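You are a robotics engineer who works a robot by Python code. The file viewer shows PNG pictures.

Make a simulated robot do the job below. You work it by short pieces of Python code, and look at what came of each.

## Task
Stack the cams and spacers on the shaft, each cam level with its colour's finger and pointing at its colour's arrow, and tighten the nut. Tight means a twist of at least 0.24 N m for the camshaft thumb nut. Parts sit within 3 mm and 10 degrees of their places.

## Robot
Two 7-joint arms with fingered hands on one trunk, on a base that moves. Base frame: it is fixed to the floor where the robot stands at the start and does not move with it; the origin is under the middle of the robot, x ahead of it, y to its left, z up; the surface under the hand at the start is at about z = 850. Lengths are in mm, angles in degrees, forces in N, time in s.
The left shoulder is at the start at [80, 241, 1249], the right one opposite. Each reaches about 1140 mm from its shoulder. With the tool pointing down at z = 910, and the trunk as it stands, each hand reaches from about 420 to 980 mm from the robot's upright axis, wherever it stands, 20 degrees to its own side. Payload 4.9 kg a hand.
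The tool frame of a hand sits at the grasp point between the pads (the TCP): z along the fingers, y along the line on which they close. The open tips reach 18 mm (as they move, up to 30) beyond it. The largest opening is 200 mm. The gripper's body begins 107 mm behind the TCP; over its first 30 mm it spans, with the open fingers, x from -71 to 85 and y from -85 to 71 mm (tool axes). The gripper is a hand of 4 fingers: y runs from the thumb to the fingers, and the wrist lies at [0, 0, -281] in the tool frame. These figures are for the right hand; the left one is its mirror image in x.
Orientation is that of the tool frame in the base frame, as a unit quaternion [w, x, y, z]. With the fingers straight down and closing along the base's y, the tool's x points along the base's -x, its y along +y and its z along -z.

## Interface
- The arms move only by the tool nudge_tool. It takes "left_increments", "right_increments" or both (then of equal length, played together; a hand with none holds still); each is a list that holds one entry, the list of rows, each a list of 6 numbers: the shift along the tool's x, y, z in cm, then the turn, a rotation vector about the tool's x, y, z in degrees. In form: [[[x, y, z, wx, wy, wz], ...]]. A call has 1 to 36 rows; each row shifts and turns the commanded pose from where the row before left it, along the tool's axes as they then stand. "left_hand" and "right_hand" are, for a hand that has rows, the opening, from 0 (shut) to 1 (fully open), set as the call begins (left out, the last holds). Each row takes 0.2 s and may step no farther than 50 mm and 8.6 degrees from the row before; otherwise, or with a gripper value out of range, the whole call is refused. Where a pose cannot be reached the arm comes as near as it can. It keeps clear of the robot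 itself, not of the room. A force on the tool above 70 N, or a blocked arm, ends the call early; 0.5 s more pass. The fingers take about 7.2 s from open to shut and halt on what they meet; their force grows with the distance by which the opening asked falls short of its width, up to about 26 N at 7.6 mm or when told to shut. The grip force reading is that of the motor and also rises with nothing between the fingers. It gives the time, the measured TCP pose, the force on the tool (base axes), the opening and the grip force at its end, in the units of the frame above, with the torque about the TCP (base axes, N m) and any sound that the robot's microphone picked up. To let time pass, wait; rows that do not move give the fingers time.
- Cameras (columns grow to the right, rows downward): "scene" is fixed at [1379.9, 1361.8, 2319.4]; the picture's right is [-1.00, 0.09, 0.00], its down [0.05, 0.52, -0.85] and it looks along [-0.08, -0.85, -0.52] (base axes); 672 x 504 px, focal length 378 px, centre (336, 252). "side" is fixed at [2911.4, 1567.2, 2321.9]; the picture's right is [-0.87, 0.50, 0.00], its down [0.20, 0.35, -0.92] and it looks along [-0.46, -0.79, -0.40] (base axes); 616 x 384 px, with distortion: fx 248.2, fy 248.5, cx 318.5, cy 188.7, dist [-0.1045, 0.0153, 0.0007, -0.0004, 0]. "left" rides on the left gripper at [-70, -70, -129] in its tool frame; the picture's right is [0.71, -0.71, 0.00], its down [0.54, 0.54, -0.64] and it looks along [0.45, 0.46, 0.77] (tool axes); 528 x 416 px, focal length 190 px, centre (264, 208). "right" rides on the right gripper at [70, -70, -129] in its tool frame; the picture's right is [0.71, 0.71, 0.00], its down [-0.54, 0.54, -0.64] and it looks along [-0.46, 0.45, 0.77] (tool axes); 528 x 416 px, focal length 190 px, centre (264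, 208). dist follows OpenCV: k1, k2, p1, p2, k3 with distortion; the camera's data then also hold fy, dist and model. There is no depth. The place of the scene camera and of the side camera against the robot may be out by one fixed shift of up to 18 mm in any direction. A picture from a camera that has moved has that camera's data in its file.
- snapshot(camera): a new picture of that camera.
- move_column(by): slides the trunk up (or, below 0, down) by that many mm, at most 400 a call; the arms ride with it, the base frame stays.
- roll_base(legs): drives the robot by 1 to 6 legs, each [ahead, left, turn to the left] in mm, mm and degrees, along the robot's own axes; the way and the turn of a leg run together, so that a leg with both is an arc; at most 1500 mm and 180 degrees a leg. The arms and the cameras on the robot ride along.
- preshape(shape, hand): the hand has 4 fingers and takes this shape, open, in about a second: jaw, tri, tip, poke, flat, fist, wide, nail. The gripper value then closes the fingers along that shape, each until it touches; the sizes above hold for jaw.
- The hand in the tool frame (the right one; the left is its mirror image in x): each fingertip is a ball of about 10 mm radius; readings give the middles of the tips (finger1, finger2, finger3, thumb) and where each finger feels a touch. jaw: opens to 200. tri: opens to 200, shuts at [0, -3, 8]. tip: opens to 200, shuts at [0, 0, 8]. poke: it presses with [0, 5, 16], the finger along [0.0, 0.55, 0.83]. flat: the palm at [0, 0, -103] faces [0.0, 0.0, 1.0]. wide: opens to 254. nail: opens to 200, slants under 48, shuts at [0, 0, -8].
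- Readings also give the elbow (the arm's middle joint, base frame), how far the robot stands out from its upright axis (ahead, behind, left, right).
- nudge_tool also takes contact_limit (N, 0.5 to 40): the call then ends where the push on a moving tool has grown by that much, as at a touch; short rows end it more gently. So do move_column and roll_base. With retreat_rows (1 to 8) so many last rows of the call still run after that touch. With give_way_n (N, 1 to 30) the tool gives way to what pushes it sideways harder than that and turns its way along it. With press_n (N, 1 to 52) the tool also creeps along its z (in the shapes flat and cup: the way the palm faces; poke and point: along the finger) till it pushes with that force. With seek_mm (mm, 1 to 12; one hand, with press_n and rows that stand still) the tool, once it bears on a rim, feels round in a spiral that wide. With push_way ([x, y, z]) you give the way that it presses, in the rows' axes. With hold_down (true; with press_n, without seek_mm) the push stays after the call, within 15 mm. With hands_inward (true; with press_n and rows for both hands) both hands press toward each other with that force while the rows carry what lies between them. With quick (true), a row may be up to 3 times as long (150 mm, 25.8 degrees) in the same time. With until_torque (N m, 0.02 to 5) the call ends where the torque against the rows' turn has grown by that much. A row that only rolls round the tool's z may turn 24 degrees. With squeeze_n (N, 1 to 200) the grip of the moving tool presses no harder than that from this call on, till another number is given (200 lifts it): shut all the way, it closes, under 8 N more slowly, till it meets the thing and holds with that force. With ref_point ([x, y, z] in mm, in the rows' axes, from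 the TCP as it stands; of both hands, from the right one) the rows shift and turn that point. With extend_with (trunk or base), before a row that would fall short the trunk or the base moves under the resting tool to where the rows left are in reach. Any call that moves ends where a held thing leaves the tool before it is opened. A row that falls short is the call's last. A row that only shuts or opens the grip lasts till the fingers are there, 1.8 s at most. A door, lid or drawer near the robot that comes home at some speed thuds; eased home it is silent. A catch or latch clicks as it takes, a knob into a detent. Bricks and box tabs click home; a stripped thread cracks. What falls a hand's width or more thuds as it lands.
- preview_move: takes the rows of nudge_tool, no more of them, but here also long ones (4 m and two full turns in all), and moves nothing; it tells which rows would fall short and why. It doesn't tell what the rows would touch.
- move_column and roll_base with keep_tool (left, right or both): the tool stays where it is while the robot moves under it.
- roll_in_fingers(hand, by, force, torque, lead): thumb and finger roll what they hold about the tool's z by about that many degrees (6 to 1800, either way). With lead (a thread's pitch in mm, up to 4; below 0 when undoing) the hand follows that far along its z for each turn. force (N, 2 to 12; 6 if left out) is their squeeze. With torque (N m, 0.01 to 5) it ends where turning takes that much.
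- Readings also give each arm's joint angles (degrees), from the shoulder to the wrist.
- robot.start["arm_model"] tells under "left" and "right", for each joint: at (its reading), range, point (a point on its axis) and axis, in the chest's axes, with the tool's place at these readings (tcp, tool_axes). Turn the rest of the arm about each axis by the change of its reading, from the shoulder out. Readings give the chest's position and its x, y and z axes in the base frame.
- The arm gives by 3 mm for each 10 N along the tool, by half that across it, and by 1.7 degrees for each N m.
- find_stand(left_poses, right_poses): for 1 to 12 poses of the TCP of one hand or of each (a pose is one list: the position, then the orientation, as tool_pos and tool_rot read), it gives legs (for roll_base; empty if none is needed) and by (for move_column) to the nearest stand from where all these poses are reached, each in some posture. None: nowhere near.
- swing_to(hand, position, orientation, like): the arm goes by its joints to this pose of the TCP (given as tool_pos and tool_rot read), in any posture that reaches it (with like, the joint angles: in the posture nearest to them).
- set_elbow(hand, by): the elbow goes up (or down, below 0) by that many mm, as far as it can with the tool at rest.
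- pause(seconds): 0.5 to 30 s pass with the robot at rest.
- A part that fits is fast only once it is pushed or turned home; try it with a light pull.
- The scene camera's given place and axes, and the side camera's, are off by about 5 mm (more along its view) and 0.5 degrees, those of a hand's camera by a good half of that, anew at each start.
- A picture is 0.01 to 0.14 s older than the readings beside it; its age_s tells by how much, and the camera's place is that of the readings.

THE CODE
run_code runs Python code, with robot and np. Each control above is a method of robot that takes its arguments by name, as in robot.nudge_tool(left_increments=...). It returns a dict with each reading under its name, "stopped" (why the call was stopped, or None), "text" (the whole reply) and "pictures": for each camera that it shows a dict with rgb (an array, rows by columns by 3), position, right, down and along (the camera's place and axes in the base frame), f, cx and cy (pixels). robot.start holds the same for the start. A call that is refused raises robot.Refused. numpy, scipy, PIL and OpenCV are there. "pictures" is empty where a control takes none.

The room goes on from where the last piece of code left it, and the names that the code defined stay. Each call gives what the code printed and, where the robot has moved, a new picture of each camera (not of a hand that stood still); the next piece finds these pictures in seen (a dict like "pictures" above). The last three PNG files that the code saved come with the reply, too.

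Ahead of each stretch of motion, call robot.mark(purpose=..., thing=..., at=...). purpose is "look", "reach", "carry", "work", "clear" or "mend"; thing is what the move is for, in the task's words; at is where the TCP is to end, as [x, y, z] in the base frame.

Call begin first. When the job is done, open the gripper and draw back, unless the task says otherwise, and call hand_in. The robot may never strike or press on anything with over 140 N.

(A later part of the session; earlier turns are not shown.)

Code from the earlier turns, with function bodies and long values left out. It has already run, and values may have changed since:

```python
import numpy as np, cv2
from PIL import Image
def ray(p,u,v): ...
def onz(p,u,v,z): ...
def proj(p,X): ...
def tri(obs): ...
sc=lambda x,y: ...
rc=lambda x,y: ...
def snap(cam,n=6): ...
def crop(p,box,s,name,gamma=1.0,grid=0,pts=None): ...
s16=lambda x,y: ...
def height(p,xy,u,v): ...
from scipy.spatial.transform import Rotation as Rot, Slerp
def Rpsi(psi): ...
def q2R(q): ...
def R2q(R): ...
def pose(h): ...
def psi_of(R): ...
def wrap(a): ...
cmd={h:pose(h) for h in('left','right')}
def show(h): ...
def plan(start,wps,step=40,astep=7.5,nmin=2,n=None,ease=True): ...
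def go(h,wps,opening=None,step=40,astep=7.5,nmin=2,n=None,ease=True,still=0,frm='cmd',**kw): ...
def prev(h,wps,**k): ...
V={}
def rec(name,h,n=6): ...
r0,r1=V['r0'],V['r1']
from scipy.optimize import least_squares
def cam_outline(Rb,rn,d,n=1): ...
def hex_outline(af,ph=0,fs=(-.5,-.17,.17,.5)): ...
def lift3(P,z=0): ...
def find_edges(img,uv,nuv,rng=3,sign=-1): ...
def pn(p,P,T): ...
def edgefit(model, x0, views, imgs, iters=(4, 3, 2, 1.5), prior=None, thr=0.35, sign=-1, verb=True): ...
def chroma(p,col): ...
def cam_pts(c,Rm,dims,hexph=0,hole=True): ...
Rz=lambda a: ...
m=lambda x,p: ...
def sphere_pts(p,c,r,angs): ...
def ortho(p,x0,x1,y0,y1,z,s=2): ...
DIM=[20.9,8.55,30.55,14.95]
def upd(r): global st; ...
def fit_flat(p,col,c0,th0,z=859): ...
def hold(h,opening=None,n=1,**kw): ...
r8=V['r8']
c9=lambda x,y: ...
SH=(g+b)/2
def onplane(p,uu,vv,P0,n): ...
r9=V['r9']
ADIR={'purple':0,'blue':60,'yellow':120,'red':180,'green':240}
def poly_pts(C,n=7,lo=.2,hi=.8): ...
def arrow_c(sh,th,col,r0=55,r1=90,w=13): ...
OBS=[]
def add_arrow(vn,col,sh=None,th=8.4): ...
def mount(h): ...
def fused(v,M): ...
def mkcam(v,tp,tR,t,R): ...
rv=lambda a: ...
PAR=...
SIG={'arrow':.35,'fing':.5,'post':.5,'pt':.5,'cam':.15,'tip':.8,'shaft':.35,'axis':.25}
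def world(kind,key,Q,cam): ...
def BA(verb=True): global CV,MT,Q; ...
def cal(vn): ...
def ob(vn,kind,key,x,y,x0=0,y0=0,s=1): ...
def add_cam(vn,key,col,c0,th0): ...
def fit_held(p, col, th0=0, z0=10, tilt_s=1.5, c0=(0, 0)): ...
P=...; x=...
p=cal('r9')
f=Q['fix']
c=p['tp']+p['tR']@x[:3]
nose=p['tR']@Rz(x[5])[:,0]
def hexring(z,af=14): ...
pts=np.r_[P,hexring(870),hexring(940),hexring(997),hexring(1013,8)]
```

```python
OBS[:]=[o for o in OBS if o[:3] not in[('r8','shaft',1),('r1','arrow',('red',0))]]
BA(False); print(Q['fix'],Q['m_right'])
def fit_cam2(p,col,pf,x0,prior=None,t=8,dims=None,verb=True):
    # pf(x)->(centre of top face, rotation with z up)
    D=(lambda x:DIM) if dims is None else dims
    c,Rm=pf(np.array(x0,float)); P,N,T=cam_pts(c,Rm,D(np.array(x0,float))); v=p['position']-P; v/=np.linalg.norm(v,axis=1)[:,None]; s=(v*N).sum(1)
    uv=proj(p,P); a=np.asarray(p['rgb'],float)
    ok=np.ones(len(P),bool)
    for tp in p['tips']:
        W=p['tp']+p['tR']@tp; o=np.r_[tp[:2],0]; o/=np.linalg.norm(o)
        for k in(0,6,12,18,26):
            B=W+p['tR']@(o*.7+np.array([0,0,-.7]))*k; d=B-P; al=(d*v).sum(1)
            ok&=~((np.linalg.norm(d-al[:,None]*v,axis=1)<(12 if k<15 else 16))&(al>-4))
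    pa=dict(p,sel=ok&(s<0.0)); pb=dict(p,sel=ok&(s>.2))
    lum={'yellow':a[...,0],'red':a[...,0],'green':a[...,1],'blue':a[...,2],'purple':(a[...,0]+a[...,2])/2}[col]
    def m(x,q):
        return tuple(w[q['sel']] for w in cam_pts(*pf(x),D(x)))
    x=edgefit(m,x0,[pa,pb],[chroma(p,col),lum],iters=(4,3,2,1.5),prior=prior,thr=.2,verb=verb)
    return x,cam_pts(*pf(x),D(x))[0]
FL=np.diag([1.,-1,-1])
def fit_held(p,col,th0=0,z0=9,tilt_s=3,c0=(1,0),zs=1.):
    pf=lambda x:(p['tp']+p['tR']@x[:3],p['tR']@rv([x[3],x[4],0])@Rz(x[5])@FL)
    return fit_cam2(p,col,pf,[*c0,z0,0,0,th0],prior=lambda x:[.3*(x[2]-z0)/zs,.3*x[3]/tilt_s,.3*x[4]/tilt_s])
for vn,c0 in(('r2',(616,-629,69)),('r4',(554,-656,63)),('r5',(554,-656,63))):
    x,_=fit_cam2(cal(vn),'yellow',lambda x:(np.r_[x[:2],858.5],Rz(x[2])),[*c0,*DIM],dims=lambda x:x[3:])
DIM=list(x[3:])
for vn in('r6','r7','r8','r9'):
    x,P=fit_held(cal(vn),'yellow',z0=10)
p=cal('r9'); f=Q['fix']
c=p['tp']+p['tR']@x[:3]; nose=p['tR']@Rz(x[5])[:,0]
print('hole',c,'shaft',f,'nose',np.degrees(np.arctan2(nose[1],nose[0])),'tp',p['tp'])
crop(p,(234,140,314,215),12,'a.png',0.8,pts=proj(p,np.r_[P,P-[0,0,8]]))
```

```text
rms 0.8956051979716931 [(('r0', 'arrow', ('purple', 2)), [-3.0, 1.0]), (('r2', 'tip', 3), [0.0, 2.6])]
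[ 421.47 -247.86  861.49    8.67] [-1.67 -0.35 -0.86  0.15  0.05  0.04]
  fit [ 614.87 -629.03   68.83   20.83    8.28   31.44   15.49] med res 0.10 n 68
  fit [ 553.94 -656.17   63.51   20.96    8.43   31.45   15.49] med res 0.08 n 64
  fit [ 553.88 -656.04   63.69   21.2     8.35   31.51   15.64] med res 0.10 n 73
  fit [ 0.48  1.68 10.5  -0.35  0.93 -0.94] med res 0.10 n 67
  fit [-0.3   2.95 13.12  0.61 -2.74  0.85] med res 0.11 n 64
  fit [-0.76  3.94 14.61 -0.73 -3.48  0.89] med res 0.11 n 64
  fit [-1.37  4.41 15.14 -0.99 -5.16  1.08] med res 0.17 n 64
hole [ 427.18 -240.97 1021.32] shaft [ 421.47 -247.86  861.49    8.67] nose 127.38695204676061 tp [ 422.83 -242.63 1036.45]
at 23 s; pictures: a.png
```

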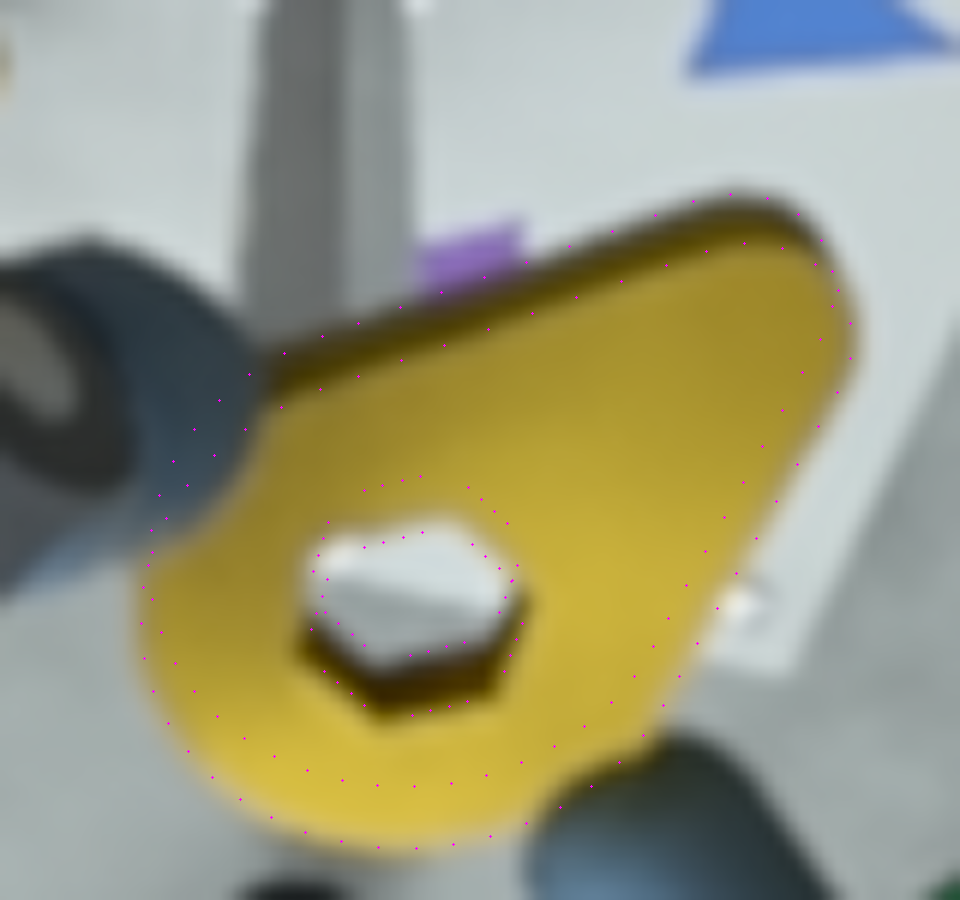

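```python
DIM=[21.0,8.4,31.45,15.5]
def fit_held(p,col,th0=0,z0=10,tilt_s=3,c0=(1,1),zs=.05,verb=True):
    pf=lambda x:(p['tp']+p['tR']@x[:3],p['tR']@rv([x[3],x[4],0])@Rz(x[5])@FL)
    return fit_cam2(p,col,pf,[*c0,z0,0,0,th0,0],dims=lambda x:np.array(DIM)+x[6]*np.array([1,1,0,-2]),prior=lambda x:[.3*(x[2]-z0)/zs,.3*x[3]/tilt_s,.3*x[4]/tilt_s],verb=verb)
for vn in('r6','r7','r8','r9'):
    x,P=fit_held(cal(vn),'yellow')
p=cal('r9'); c=p['tp']+p['tR']@x[:3]; nose=p['tR']@Rz(x[5])[:,0]; na=np.degrees(np.arctan2(nose[1],nose[0]))
d=Q['fix'][:2]-c[:2]; print(c,d,na)
xy=cmd['right'][0][:2]+d; psi=-51.6+0.3
r=go('right',[((*xy,1034),Rpsi(psi)),((*xy,1018),Rpsi(psi))],n=8,ease=False,contact_limit=3)
def view_ins(name,h,col,th0=0,z0=10):
    rec(name,h); p=cal(name); x,P=fit_held(p,col,th0,z0)
    c=p['tp']+p['tR']@x[:3]; nose=p['tR']@Rz(x[5])[:,0]; na=np.degrees(np.arctan2(nose[1],nose[0]))
    d=Q['fix'][:2]-c[:2]; da=wrap(Q['fix'][3]+ADIR[col]-na); print('hole',c,'to go',d,'turn %.2f'%da)
    crop(p,(214,125,314,225),10,'a.png',0.8,pts=proj(p,np.r_[hexring(870,13.6),hexring(940,13.6),hexring(997,13.6)]))
    return d,da
d,da=view_ins('r10','right','yellow')
```

```text
fit [ 0.65  1.41 10.   -0.86  0.92 -0.87 -0.03] med res 0.09 n 67
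  fit [ 0.98  0.93 10.   -1.83 -2.08  1.39 -0.52] med res 0.11 n 65
  fit [ 1.08  1.21 10.01 -1.86 -1.    0.42 -0.49] med res 0.13 n 66
  fit [ 0.8   1.41 10.01 -2.48 -3.42  0.87 -0.7 ] med res 0.21 n 66
[ 423.47 -241.14 1026.44] [-2.   -6.72] 127.59571734844464
   extra {"right joints allow a turn about the tool's z of": [140.0, -210.0]}
right t 24.8 pos [ 419.2 -249.4 1018.1] psi -51.59 tilt [0.15 0.05] F [0.1, 0.3, -0.5] T [-0.01, -0.01, -0.01] open 37.5 ff 10.4 stop None
   tips [[116.1, 0.2, 5.7], [-0.5, 28.5, 7.3], [-115.7, -0.3, 6.2], [0.7, -26.1, 7.6]] j [69.5, 101.9, -85.3, 145.4, 100.2, -82.8, 37.2] elb [272.0, -634.3, 1344.7] cmd-meas [-0.2  -1.32 -0.1 ] {'right_touch': [None, [1.0, 21.3, 8.5], None, [0.4, -19.6, 9.5]]}
r10 cam in tool [  69.19  -70.66 -128.35] [-0.4556, 0.4556, 0.7647]
  fit [ 0.75  1.33 10.01 -1.81 -0.7  -0.6  -0.56] med res 0.10 n 61
hole [ 419.57 -248.2  1008.15] to go [1.9  0.34] turn -0.42
at 25 s; pictures: scene, right, side, a.png
```

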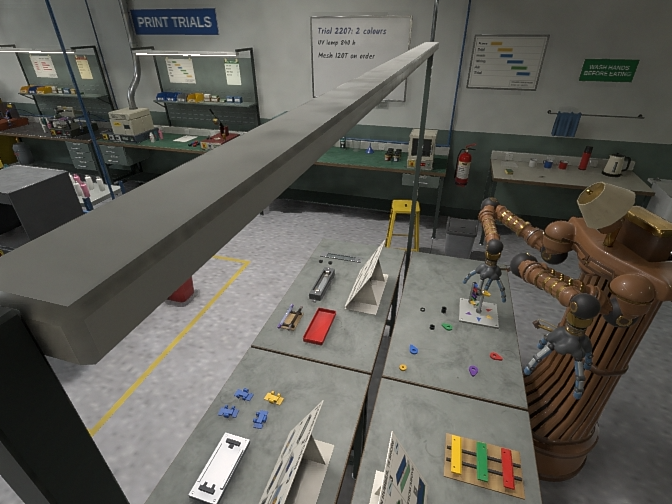

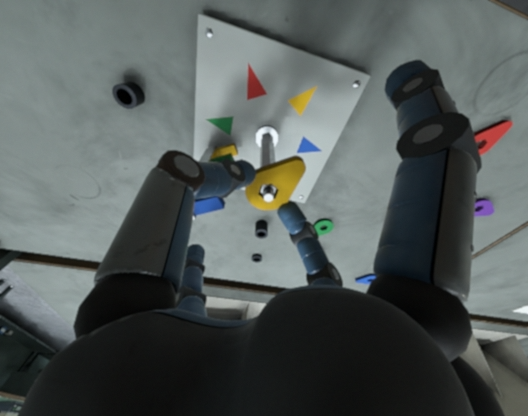

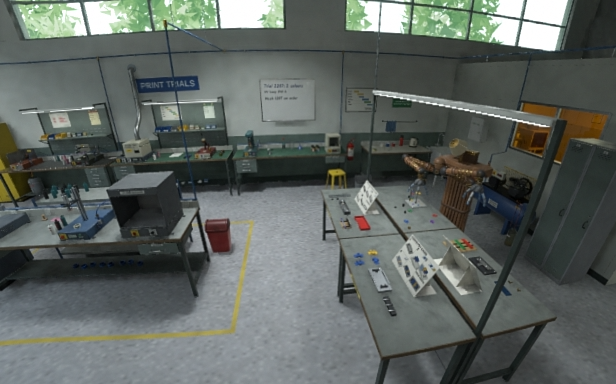

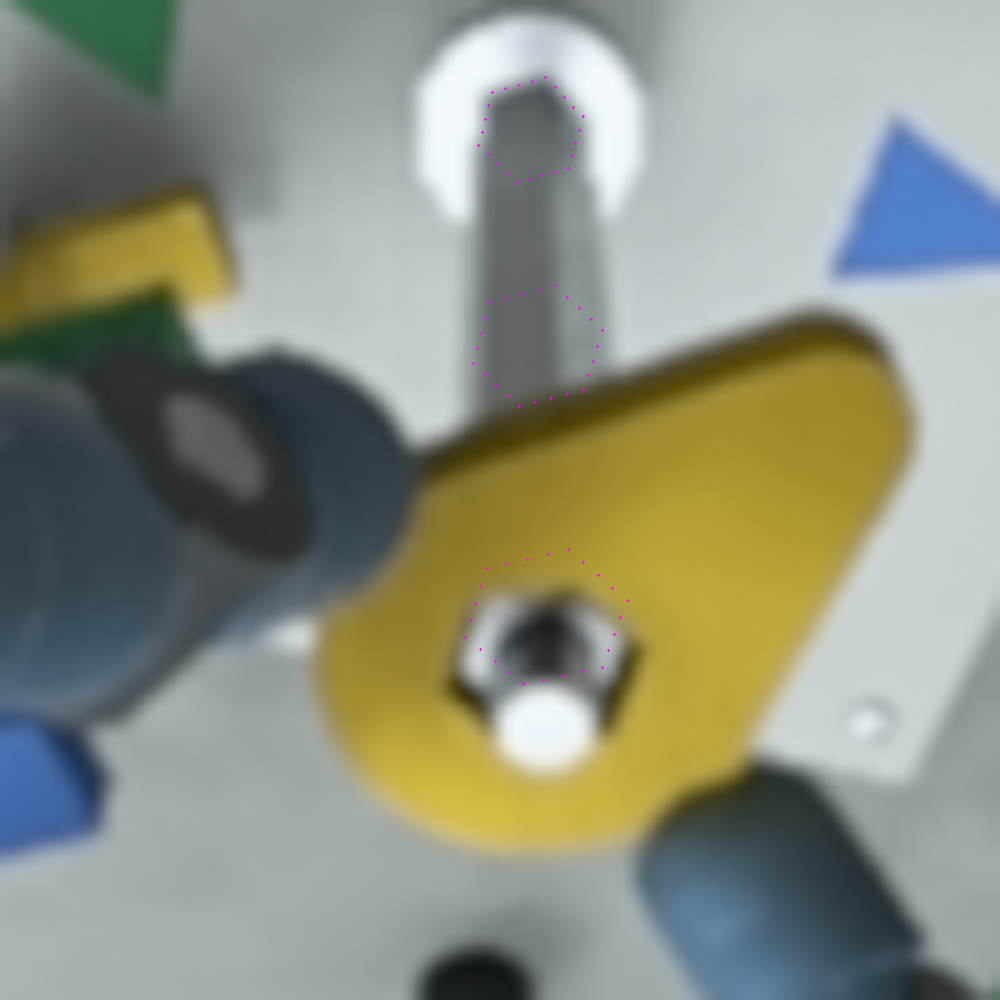

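```python
ob('r10','shaft',1,546,727,214,125,10); ob('r10','shaft',0,530,128,214,125,10)
for c in ['red','yellow','blue','green']: add_arrow('r10',c)
BA()
p=cal('r10'); x,P=fit_held(p,'yellow'); c=p['tp']+p['tR']@x[:3]; d=Q['fix'][:2]-c[:2]; print(d)
xy=cmd['right'][0][:2]+d; psi=-51.5
r=go('right',[((*xy,1016.5),Rpsi(psi)),((*xy,996),Rpsi(psi))],n=9,ease=False,contact_limit=3)
d,da=view_ins('r11','right','yellow')
```

```text
r10 red [ 2.28 -2.19  3.89 -2.77  3.71 -1.35]
r10 yellow [ 1.74 -2.18  2.62 -4.07  3.29 -3.31]
r10 blue [ 2.18 -1.56  1.07 -3.51  1.74 -3.84]
r10 green [ 2.25 -1.53  2.9  -1.05  2.63 -0.96]
fix [ 421.56 -247.94  861.41    8.59] +- [0.65 0.45 1.25 0.14]
arr [52.83 89.06 13.27] +- [0.2  0.32 0.12]
post [   8.31   48.46   78.95   96.53 1010.74] +- [0.18 0.3  0.48 0.6  1.06]
fz [ 883.5   916.37  936.98  977.56 1004.29] +- [1.69 1.55 1.55 1.75 1.24]
zc [858.2] +- [0.67]
shz [ 869.18 1013.82] +- [1.64 1.11]
m_right [-1.66 -0.23 -0.84  0.17  0.05  0.04] +- [0.63 0.59 0.86 0.11 0.09 0.11]
m_left [ 0.  0. -0. -0.  0.  0.] +- [2.   2.   2.   0.25 0.25 0.25]
ax_a [975.83] +- [1.2]
ax_b [962.52] +- [1.16]
rms 0.8389689513363748 [(('r0', 'arrow', ('purple', 2)), [-3.1, 0.9]), (('r2', 'tip', 3), [0.0, 2.6])]
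  fit [ 0.75  1.32 10.01 -2.08 -0.54 -0.69 -0.56] med res 0.13 n 61
[2.04 0.2 ]
   extra {"right joints allow a turn about the tool's z of": [140.0, -210.0], 'stopped in row 3 (right hand)': "the force on the tool changed by as much as was asked; the commanded pose now lies on the row's line, as far along as the tool got"}
right t 25.9 pos [ 419.6 -250.7 1016.6] psi -51.59 tilt [ 0.21 -0.1 ] F [-3.1, -0.6, -1.0] T [-0.02, 0.06, -0.01] open 37.4 ff 10.1 stop stopped in row 3 (right hand): the force on the tool changed by as much as was asked; the commanded pose now lies on the row's line, as far along as the tool got
   tips [[116.1, 0.2, 5.7], [0.9, 28.2, 8.0], [-115.7, -0.3, 6.2], [0.7, -26.1, 7.6]] j [69.4, 101.7, -85.7, 145.1, 99.8, -82.9, 37.0] elb [271.8, -635.1, 1341.9] cmd-meas [0. 0. 0.] {'right_touch': [None, [2.8, 21.0, 9.8], None, [1.5, -19.6, 10.3]]}
r11 cam in tool [  68.82  -69.78 -128.97] [-0.4529, 0.4553, 0.7666]
  fit [ 0.41  2.59 12.91 -1.47 -1.   -1.37 -0.31] med res 0.10 n 60
hole [ 421.54 -248.8  1003.97] to go [0.02 0.86] turn -1.25
at 26 s; pictures: scene, side, a.png
```

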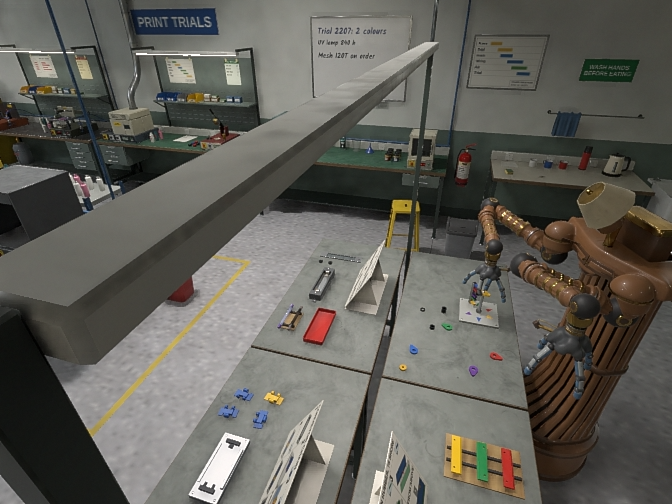

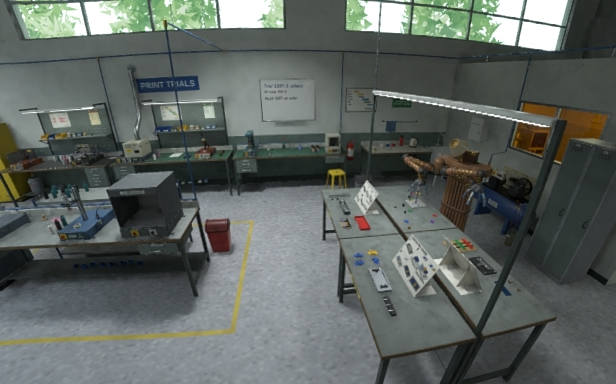

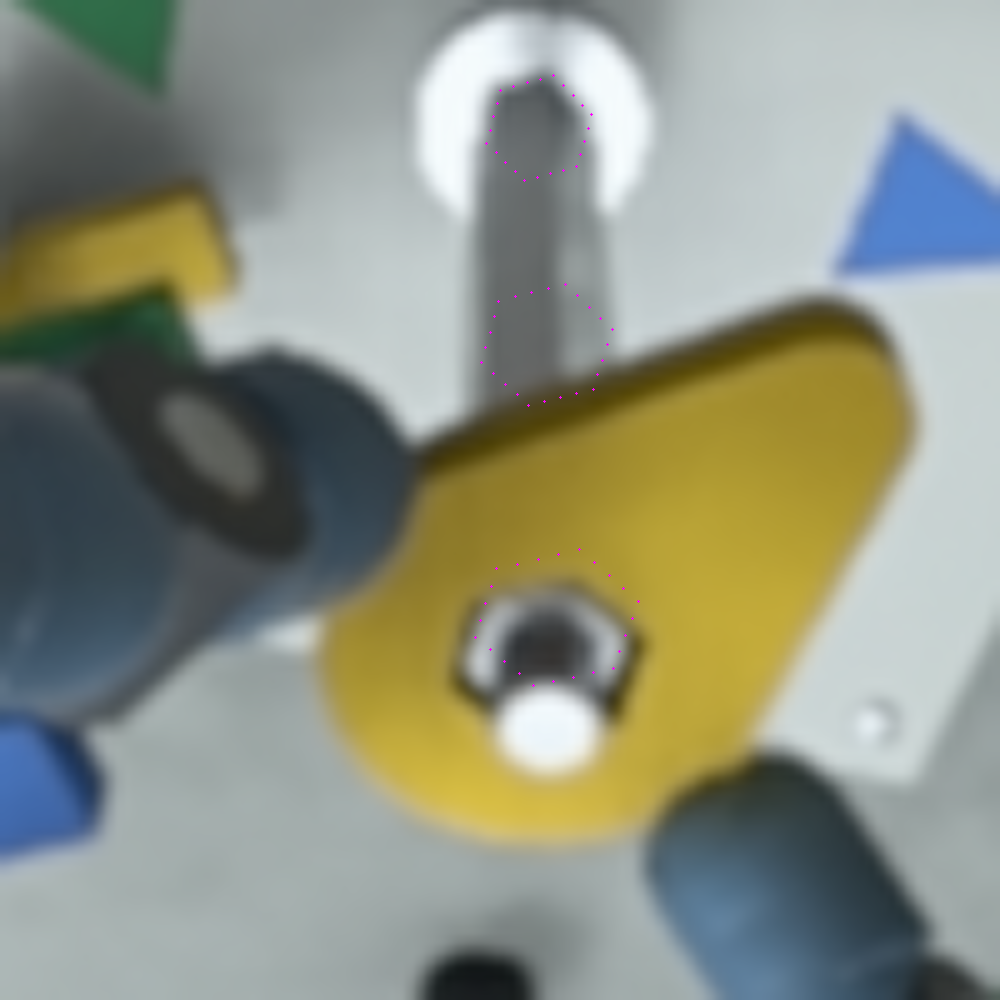

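```python
import re
def go(h,wps,opening=None,step=40,astep=7.5,nmin=2,n=None,ease=True,still=0,**kw):
    start=cmd[h]
    rows=plan(start,wps,step,astep,nmin,n,ease)+[[0.]*6]*still
    a={h+'_increments':[rows]}
    if opening is not None: a[h+'_hand']=opening/200
    r=upd(robot.nudge_tool(**a,**kw))
    if 'press_n' in kw or 'give_way_n' in kw: cmd[h]=pose(h)
    elif r['stopped']:
        mm=re.search(r'row (\d+)',r['stopped'])
        if mm and "row's line" in r['stopped']:
            k=int(mm.group(1)); P,R=start[0].copy(),start[1].copy()
            for row in rows[:k-1]: P=P+R@np.array(row[:3])*10; R=R@rv(row[3:])
            dv=R@np.array(rows[k-1][:3])*10; t=(pose(h)[0]-P)@dv/max(dv@dv,1e-9)
            cmd[h]=(P+t*dv,R@rv(np.clip(t,0,1)*np.array(rows[k-1][3:])))
        else: cmd[h]=pose(h)
    else: cmd[h]=(np.array(wps[-1][0],float),wps[-1][1])
    show(h); return r
cmd['right']=(np.r_[xy,1016.4],Rpsi(-51.5))
xy=np.array([419.0,-250.4])
r=go('right',[((*xy,1013),Rpsi(-51.5)),((*xy,955),Rpsi(-51.5))],n=14,ease=False,contact_limit=7)
d,da=view_ins('r12','right','yellow',z0=12)
```

```text
extra {"right joints allow a turn about the tool's z of": [130.0, -210.0]}
right t 29.1 pos [ 419.9 -250.2  955. ] psi -51.59 tilt [ 0.21 -0.1 ] F [-0.5, -0.4, 0.0] T [-0.01, -0.01, -0.02] open 37.4 ff 6.9 stop None
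   tips [[116.1, 0.2, 5.7], [0.5, 28.2, 7.4], [-115.7, -0.3, 6.2], [0.7, -26.1, 7.6]] j [68.0, 97.7, -95.4, 145.7, 89.5, -80.6, 39.0] elb [283.6, -636.5, 1307.2] cmd-meas [-0.9 -0.2  0. ] {'right_touch': [None, [1.8, 21.7, 10.0], None, [1.2, -20.8, 10.4]]}
r12 cam in tool [  68.73  -69.98 -128.77] [-0.453, 0.4554, 0.7663]
  fit [ 0.93  2.49 12.    0.91 -2.28 -0.85 -0.51] med res 0.10 n 48
hole [ 421.39 -248.03  943.17] to go [0.17 0.1 ] turn -0.71
at 29 s; pictures: scene, right, side, a.png
```

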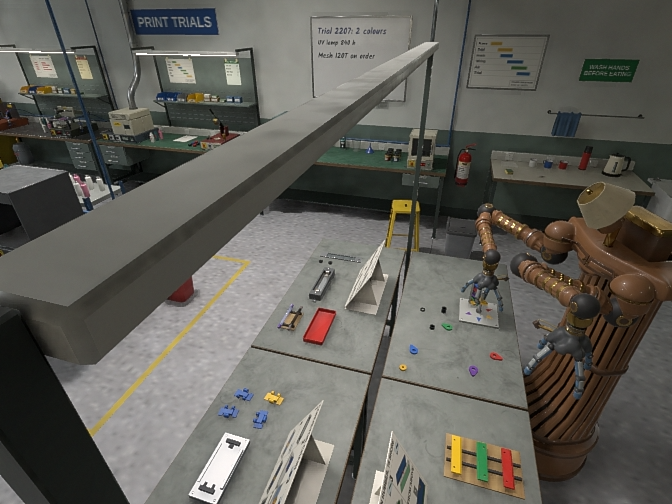

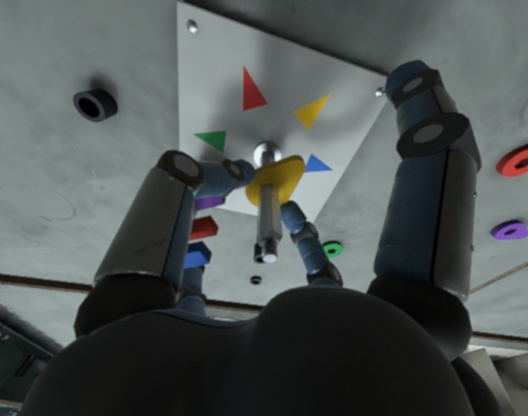

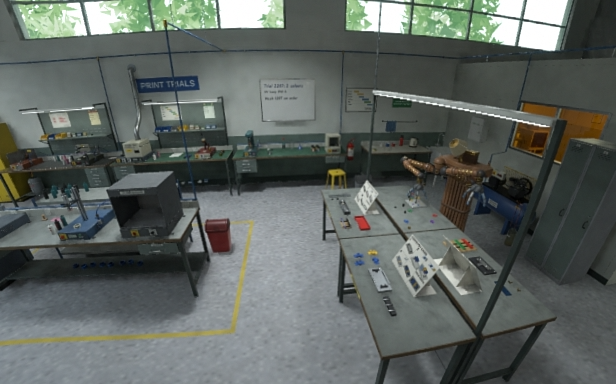

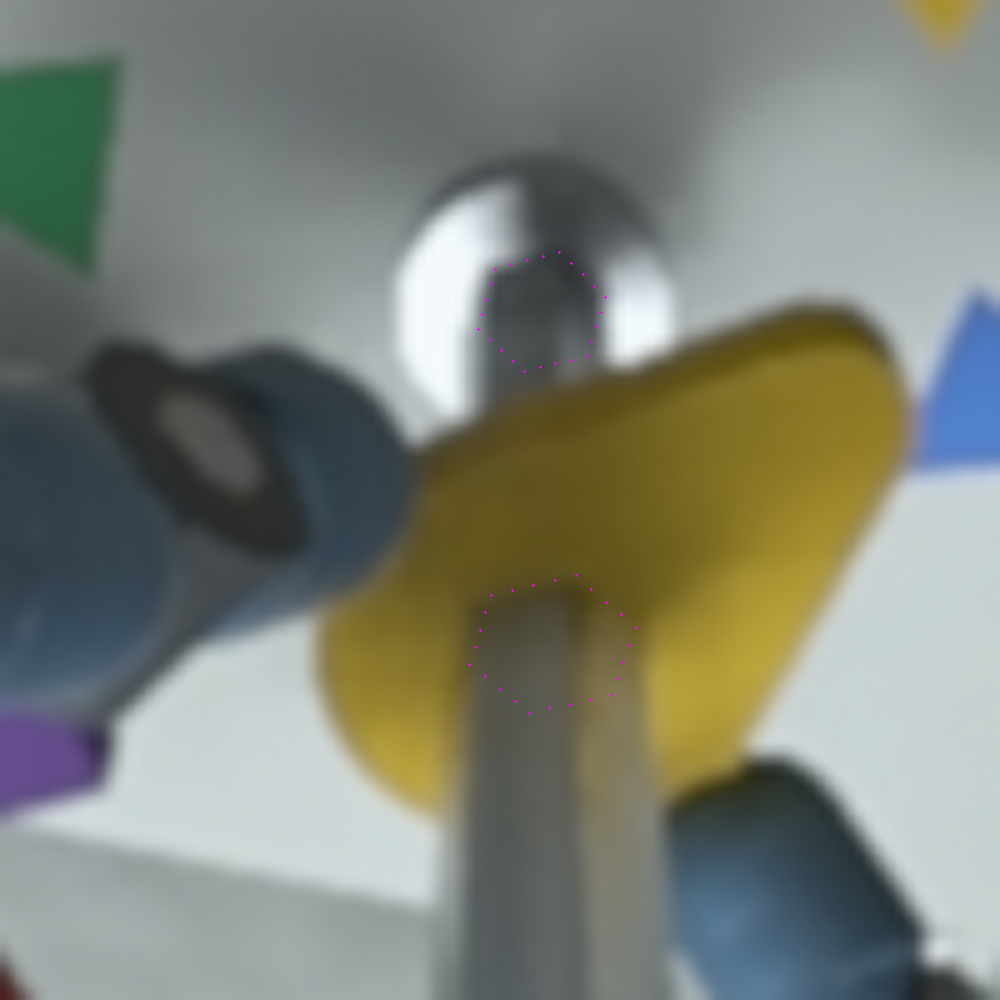

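```python
xy=np.array([418.8,-250.5])
r=go('right',[((*xy,915),Rpsi(-51.5))],n=9,ease=False,contact_limit=4)
p=rec('r13','right'); crop(p,(0,0,528,416),2,'a.png',0.8); crop(V['r12'],(175,180,295,290),9,'b.png',0.8)
```

```text
extra {"right joints allow a turn about the tool's z of": [130.0, -210.0]}
right t 31.3 pos [ 419.1 -249.9  915.6] psi -51.59 tilt [ 0.1  -0.05] F [-1.5, -0.3, 0.0] T [0.03, 0.04, 0.01] open 36.6 ff 6.9 stop None
   tips [[116.1, 0.2, 5.7], [0.2, 29.7, 8.2], [-115.7, -0.3, 6.2], [0.7, -26.1, 7.6]] j [67.1, 94.5, -101.5, 145.2, 82.6, -79.8, 39.8] elb [289.7, -635.3, 1278.4] cmd-meas [-0.3 -0.6 -0.6] {'right_touch': [None, [-0.4, 22.1, 10.2], None, [0.4, -19.5, 10.3]]}
r13 cam in tool [  69.93  -69.71 -127.49] [-0.4548, 0.4575, 0.7641]
at 31 s; pictures: scene, right, side, a.png, b.png
```

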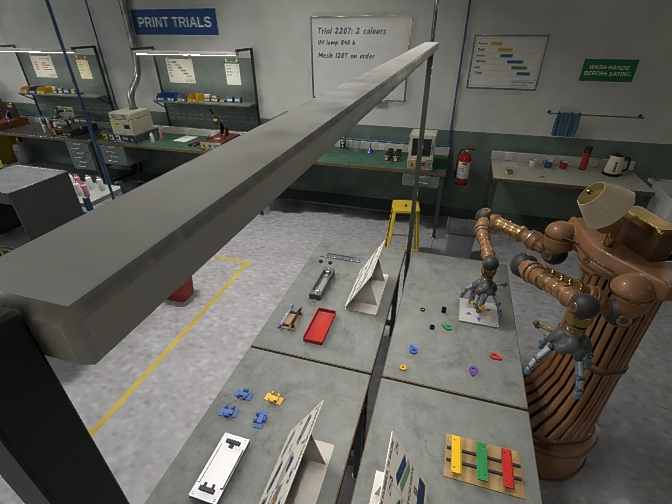

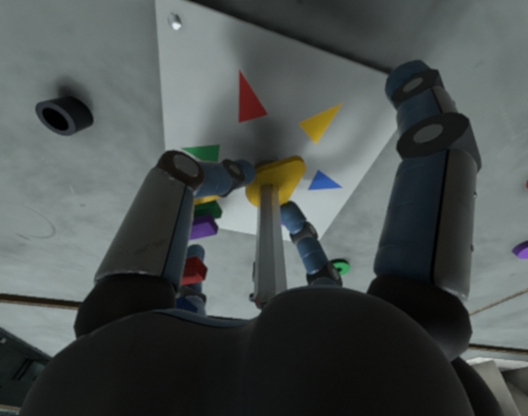

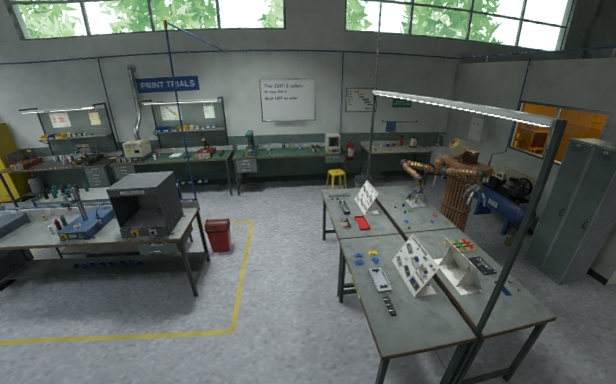

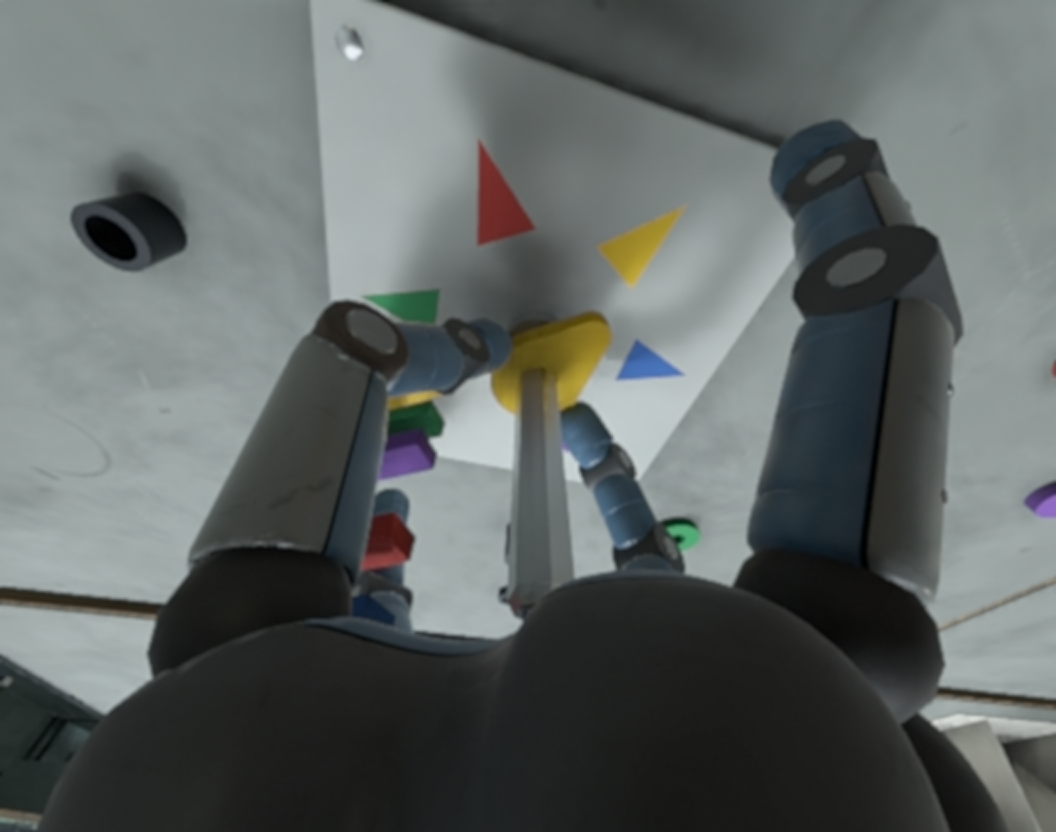

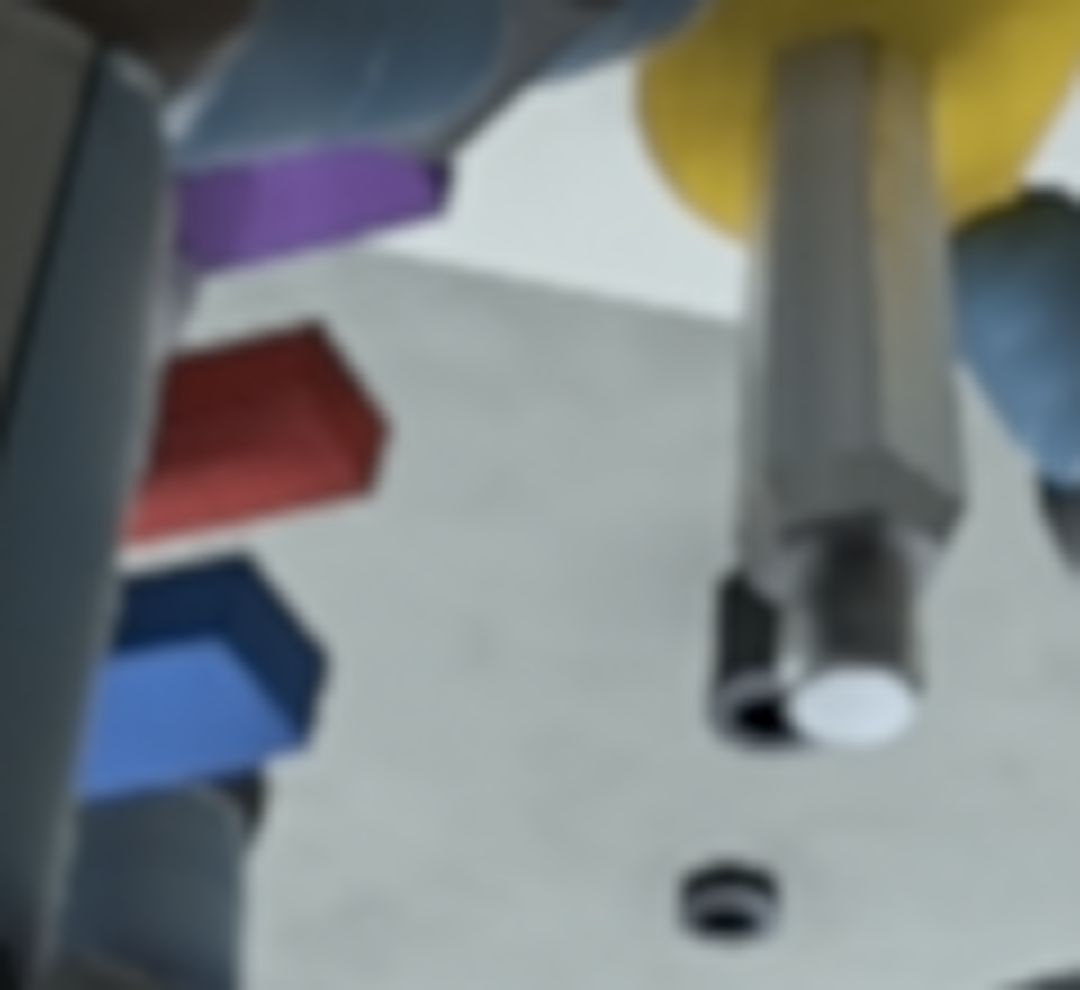

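```python
robot.mark(purpose='clear',thing='yellow cam',at=[419,-250,1045])
r=hold('right',50,1)
p=rec('r14','right',10); crop(p,(175,130,345,320),6,'a.png',0.7); crop(p,(25,80,105,145),14,'b.png',0.6)
```

```text
extra {'left_mean force': [-0.03, -0.2, 0.16], 'right_mean force': [-0.38, -0.28, -0.1], "right joints allow a turn about the tool's z of": [130.0, -210.0]}
right t 32.8 pos [ 419.2 -249.8  916. ] psi -51.59 tilt [0.26 0.  ] F [0.3, -0.3, -0.1] T [0.01, 0.0, -0.04] open 49.1 ff 0.0 stop None
   tips [[145.5, -0.4, -12.1], [0.4, 34.4, 7.8], [-144.5, 0.4, -11.5], [-0.6, -35.0, 7.6]] j [67.1, 94.5, -101.5, 145.2, 82.6, -79.7, 39.8] elb [289.7, -635.3, 1278.4] cmd-meas [-0.4 -0.7 -1. ] {}
r14 cam in tool [  69.87  -69.45 -127.64] [-0.4545, 0.4559, 0.7653]
at 33 s; pictures: scene, right, side, a.png, b.png
```

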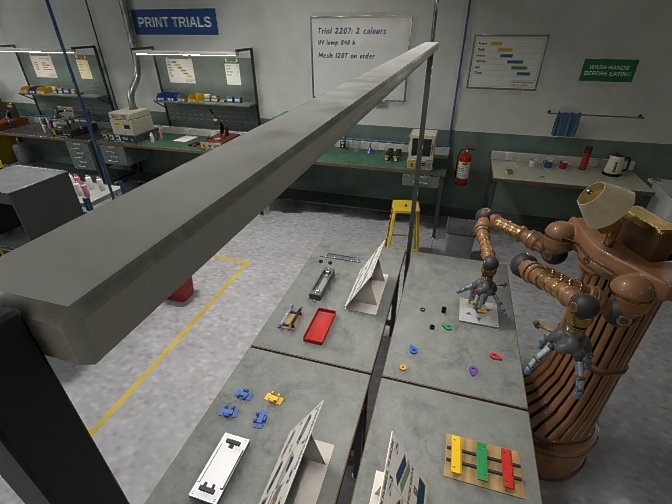

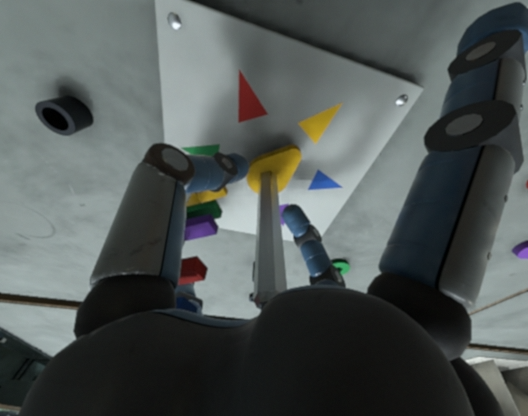

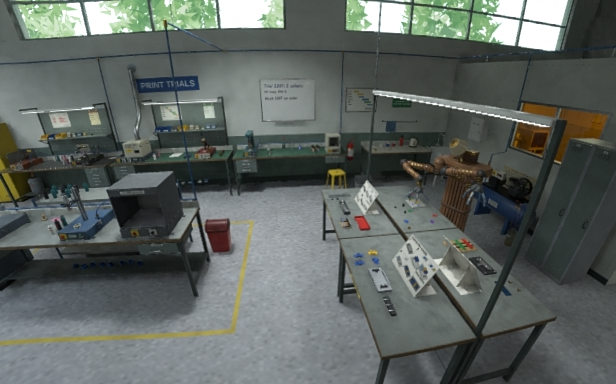

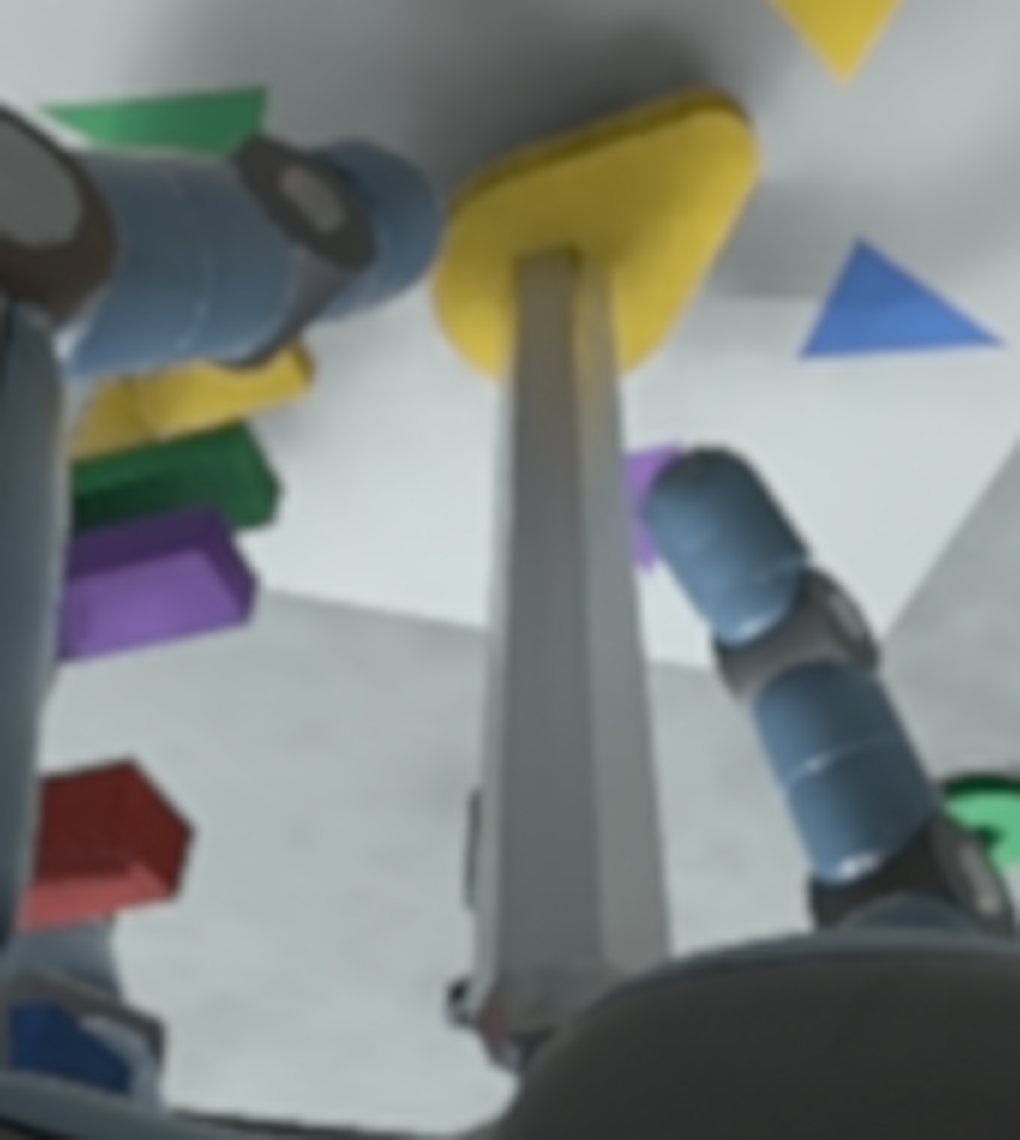

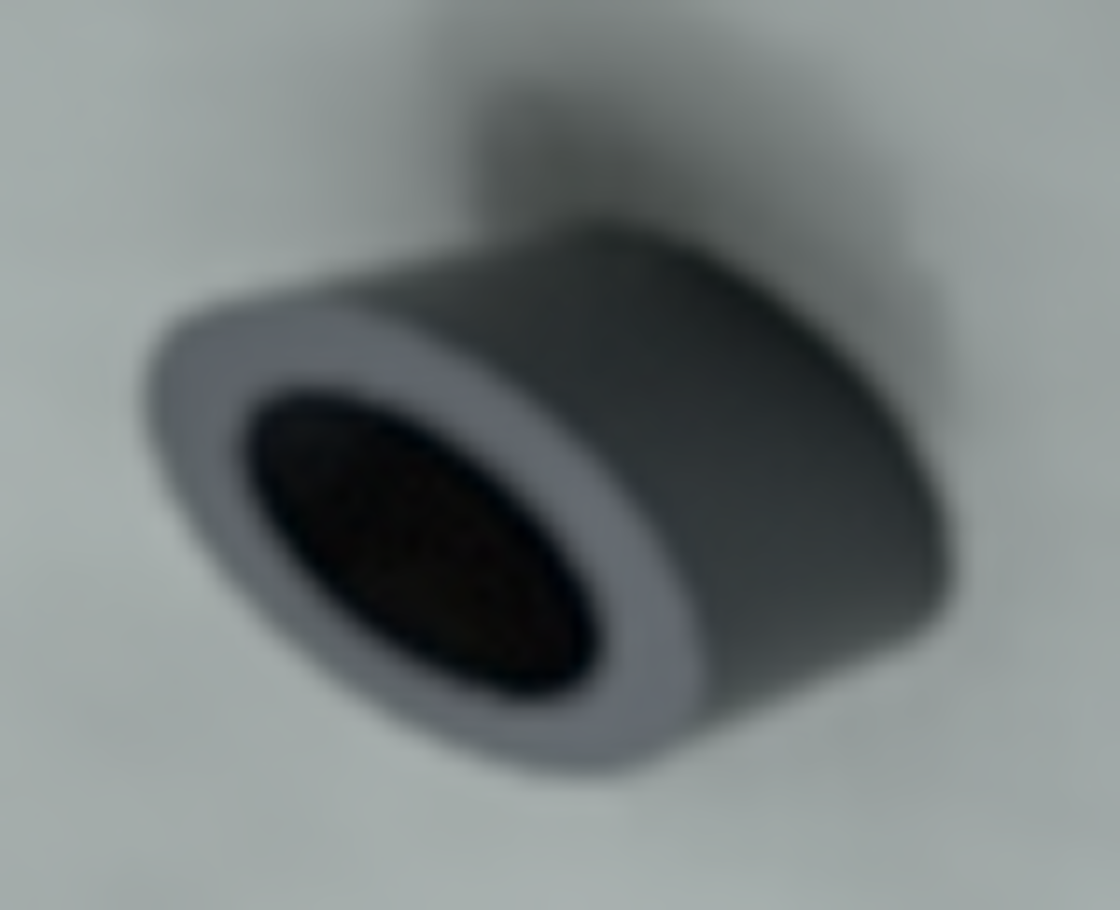

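```python
for c in ['red','yellow','blue']: add_arrow('r14',c,Q['fix'][:3])
for c in ['red','yellow','green']: add_arrow('r12',c,Q['fix'][:3])
for key,a in {(0,-1):(310,391),(1,-1):(276,521),(2,-1):(247,623),(2,1):(197,549),(3,-1):(175,901),(3,1):(108,839)}.items(): ob('r14','fing',key,*a,175,130,6)
for key,a in {(2,-1):(441,214),(3,-1):(371,493),(4,-1):(303,746),(4,1):(215,634)}.items(): ob('r12','fing',key,*a,175,180,9)
ob('r12','shaft',1,854,705,175,180,9)
ob('r14','axis','c',574,850,175,130,6)
BA()
p=cal('r14'); f=Q['fix']
def fit_on_shaft(p,col,z0):
    f=Q['fix']
    return fit_cam2(p,col,lambda x:(np.r_[f[:2]+x[3:5],x[0]],Rz(x[1])),[z0,f[3]+ADIR[col],0,0,0],dims=lambda x:np.array(DIM)+x[2]*np.array([1,1,0,-2]),prior=lambda x:np.repeat(x[3:5]*.3,10))
x,P=fit_on_shaft(p,'yellow',880)
def ring(c,r,a):
    a=np.radians(a); N=np.c_[np.cos(a),np.sin(a),0*a]; return c+r*N,N,np.c_[-N[:,1],N[:,0],0*a]
def cyl_sil(c,z0,z1,r,p,c_ref):
    d=p['position'][:2]-c_ref[:2]; a=np.degrees(np.arctan2(d[1],d[0]))
    A=ring(np.r_[c[:2],z0],r,a+np.linspace(-80,80,12)); B=ring(np.r_[c[:2],z1],r,a+180+np.linspace(-88,88,12))
    return tuple(np.r_[u,v] for u,v in zip(A,B))
def fit_spacer(vn,c0,h0,r0=13,it=(4,3,2,1.5)):
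    p=cal(vn); c0=np.array(c0,float)
    m=lambda x,p:cyl_sil(x[:2],850,850+x[2],x[3],p,c0)
    lin=(np.asarray(p['rgb'],float).mean(2)/255)**2.2
    return edgefit(m,[*c0,h0,r0],[p],[-lin],iters=it)
for nm,vns,c0,h0 in(('s4',['r9','r12','r14'],(352,-428),19),('s3',['r0','r1','r8','r9','r10'],(613,-280),31),('s2',['r0','r1','r8'],(721,-154),20),('s1',['r1','r9','r10','r12'],(729,-305),10)):
    print(nm)
    for vn in vns: fit_spacer(vn,c0,h0)
L=[]
for vn,c in(('r8',(613,-280,865)),('r8',(721,-154,860)),('r12',(729,-305,855)),('r1',(613,-280,865)),('r1',(721,-154,860)),('r1',(729,-305,855))):
    u,v=proj(cal(vn),c).astype(int); crop(V[vn],(u-15,v-15,u+15,v+15),12,'t.png',0.7); L.append(np.array(Image.open('t.png')))
Image.fromarray(np.vstack([np.hstack(L[:3]),np.hstack(L[3:])])).save('t.png')
```

```text
r14 red [-0.33  2.46  1.5   1.66  1.3   3.19]
r14 yellow [-0.97  1.74 -0.11 -0.51  0.79  0.55]
r14 blue [-1.08  1.89 -2.52 -0.01 -1.36 -0.15]
r12 red [0.2  1.05 2.02 1.08 2.04 2.11]
r12 yellow [-0.15  0.47  0.79 -1.05  1.53 -0.62]
r12 green [0.2  3.11 0.62 2.92 0.28 3.35]
fix [ 421.47 -248.13  861.55    8.56] +- [0.62 0.38 1.09 0.12]
arr [52.73 89.32 13.42] +- [0.17 0.28 0.09]
post [   7.89   47.85   78.7    96.34 1010.99] +- [0.14 0.21 0.47 0.62 1.08]
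fz [ 881.82  915.23  936.18  977.81 1004.49] +- [1.3  1.15 1.01 0.96 0.94]
zc [858.23] +- [0.67]
shz [ 869.21 1014.34] +- [1.54 0.93]
m_right [-1.55 -0.46 -0.85  0.14  0.    0.04] +- [0.58 0.55 0.86 0.09 0.08 0.1 ]
m_left [-0. -0. -0.  0.  0. -0.] +- [2.   2.   2.   0.25 0.25 0.25]
ax_a [975.43] +- [1.17]
ax_b [962.95] +- [1.13]
ax_c [983.31] +- [0.94]
rms 0.9476369012976739 [(('r9', 'arrow', ('green', 0)), [-2.9, 0.9]), (('r0', 'arrow', ('purple', 2)), [-3.0, 0.6]), (('r8', 'post', (1, -1, 1)), [-0.7, -2.6]), (('r1', 'post', (0, -1, 1)), [2.9, -0.4]), (('r2', 'tip', 3), [-0.0, 2.7]), (('r14', 'fing', (3, 1)), [-0.7, -3.8])]
  fit [879.8  128.24   0.01   0.13  -0.08] med res 0.08 n 71
s4
  fit [ 347.95 -421.19   24.26   13.72] med res 0.02 n 19
  fit [ 348.21 -420.97   23.87   13.76] med res 0.04 n 18
  fit [ 347.91 -420.11   23.77   13.76] med res 0.01 n 17
s3
  fit [ 614.84 -280.71   31.56   13.01] med res 0.06 n 24
  fit [ 613.22 -279.52   30.85   13.53] med res 0.04 n 24
  fit [ 614.22 -280.42   30.29   13.61] med res 0.08 n 24
  fit [ 614.75 -280.24   29.3    13.75] med res 0.05 n 24
  fit [ 614.25 -279.77   31.02   13.43] med res 0.09 n 24
s2
  fit [ 723.07 -153.33   16.14   13.3 ] med res 0.01 n 24
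  fit [ 721.01 -151.2    16.75   13.3 ] med res 0.01 n 24
  fit [ 721.75 -153.33   17.1    13.26] med res 0.06 n 24
s1
  fit [ 730.09 -305.27    8.17   13.9 ] med res 0.04 n 24
  fit [ 730.91 -306.89    9.29   13.34] med res 0.02 n 24
  fit [ 730.81 -306.29    9.76   13.24] med res 0.07 n 24
  fit [ 731.22 -306.74    9.15   13.41] med res 0.03 n 24
at 33 s; pictures: t.png
```

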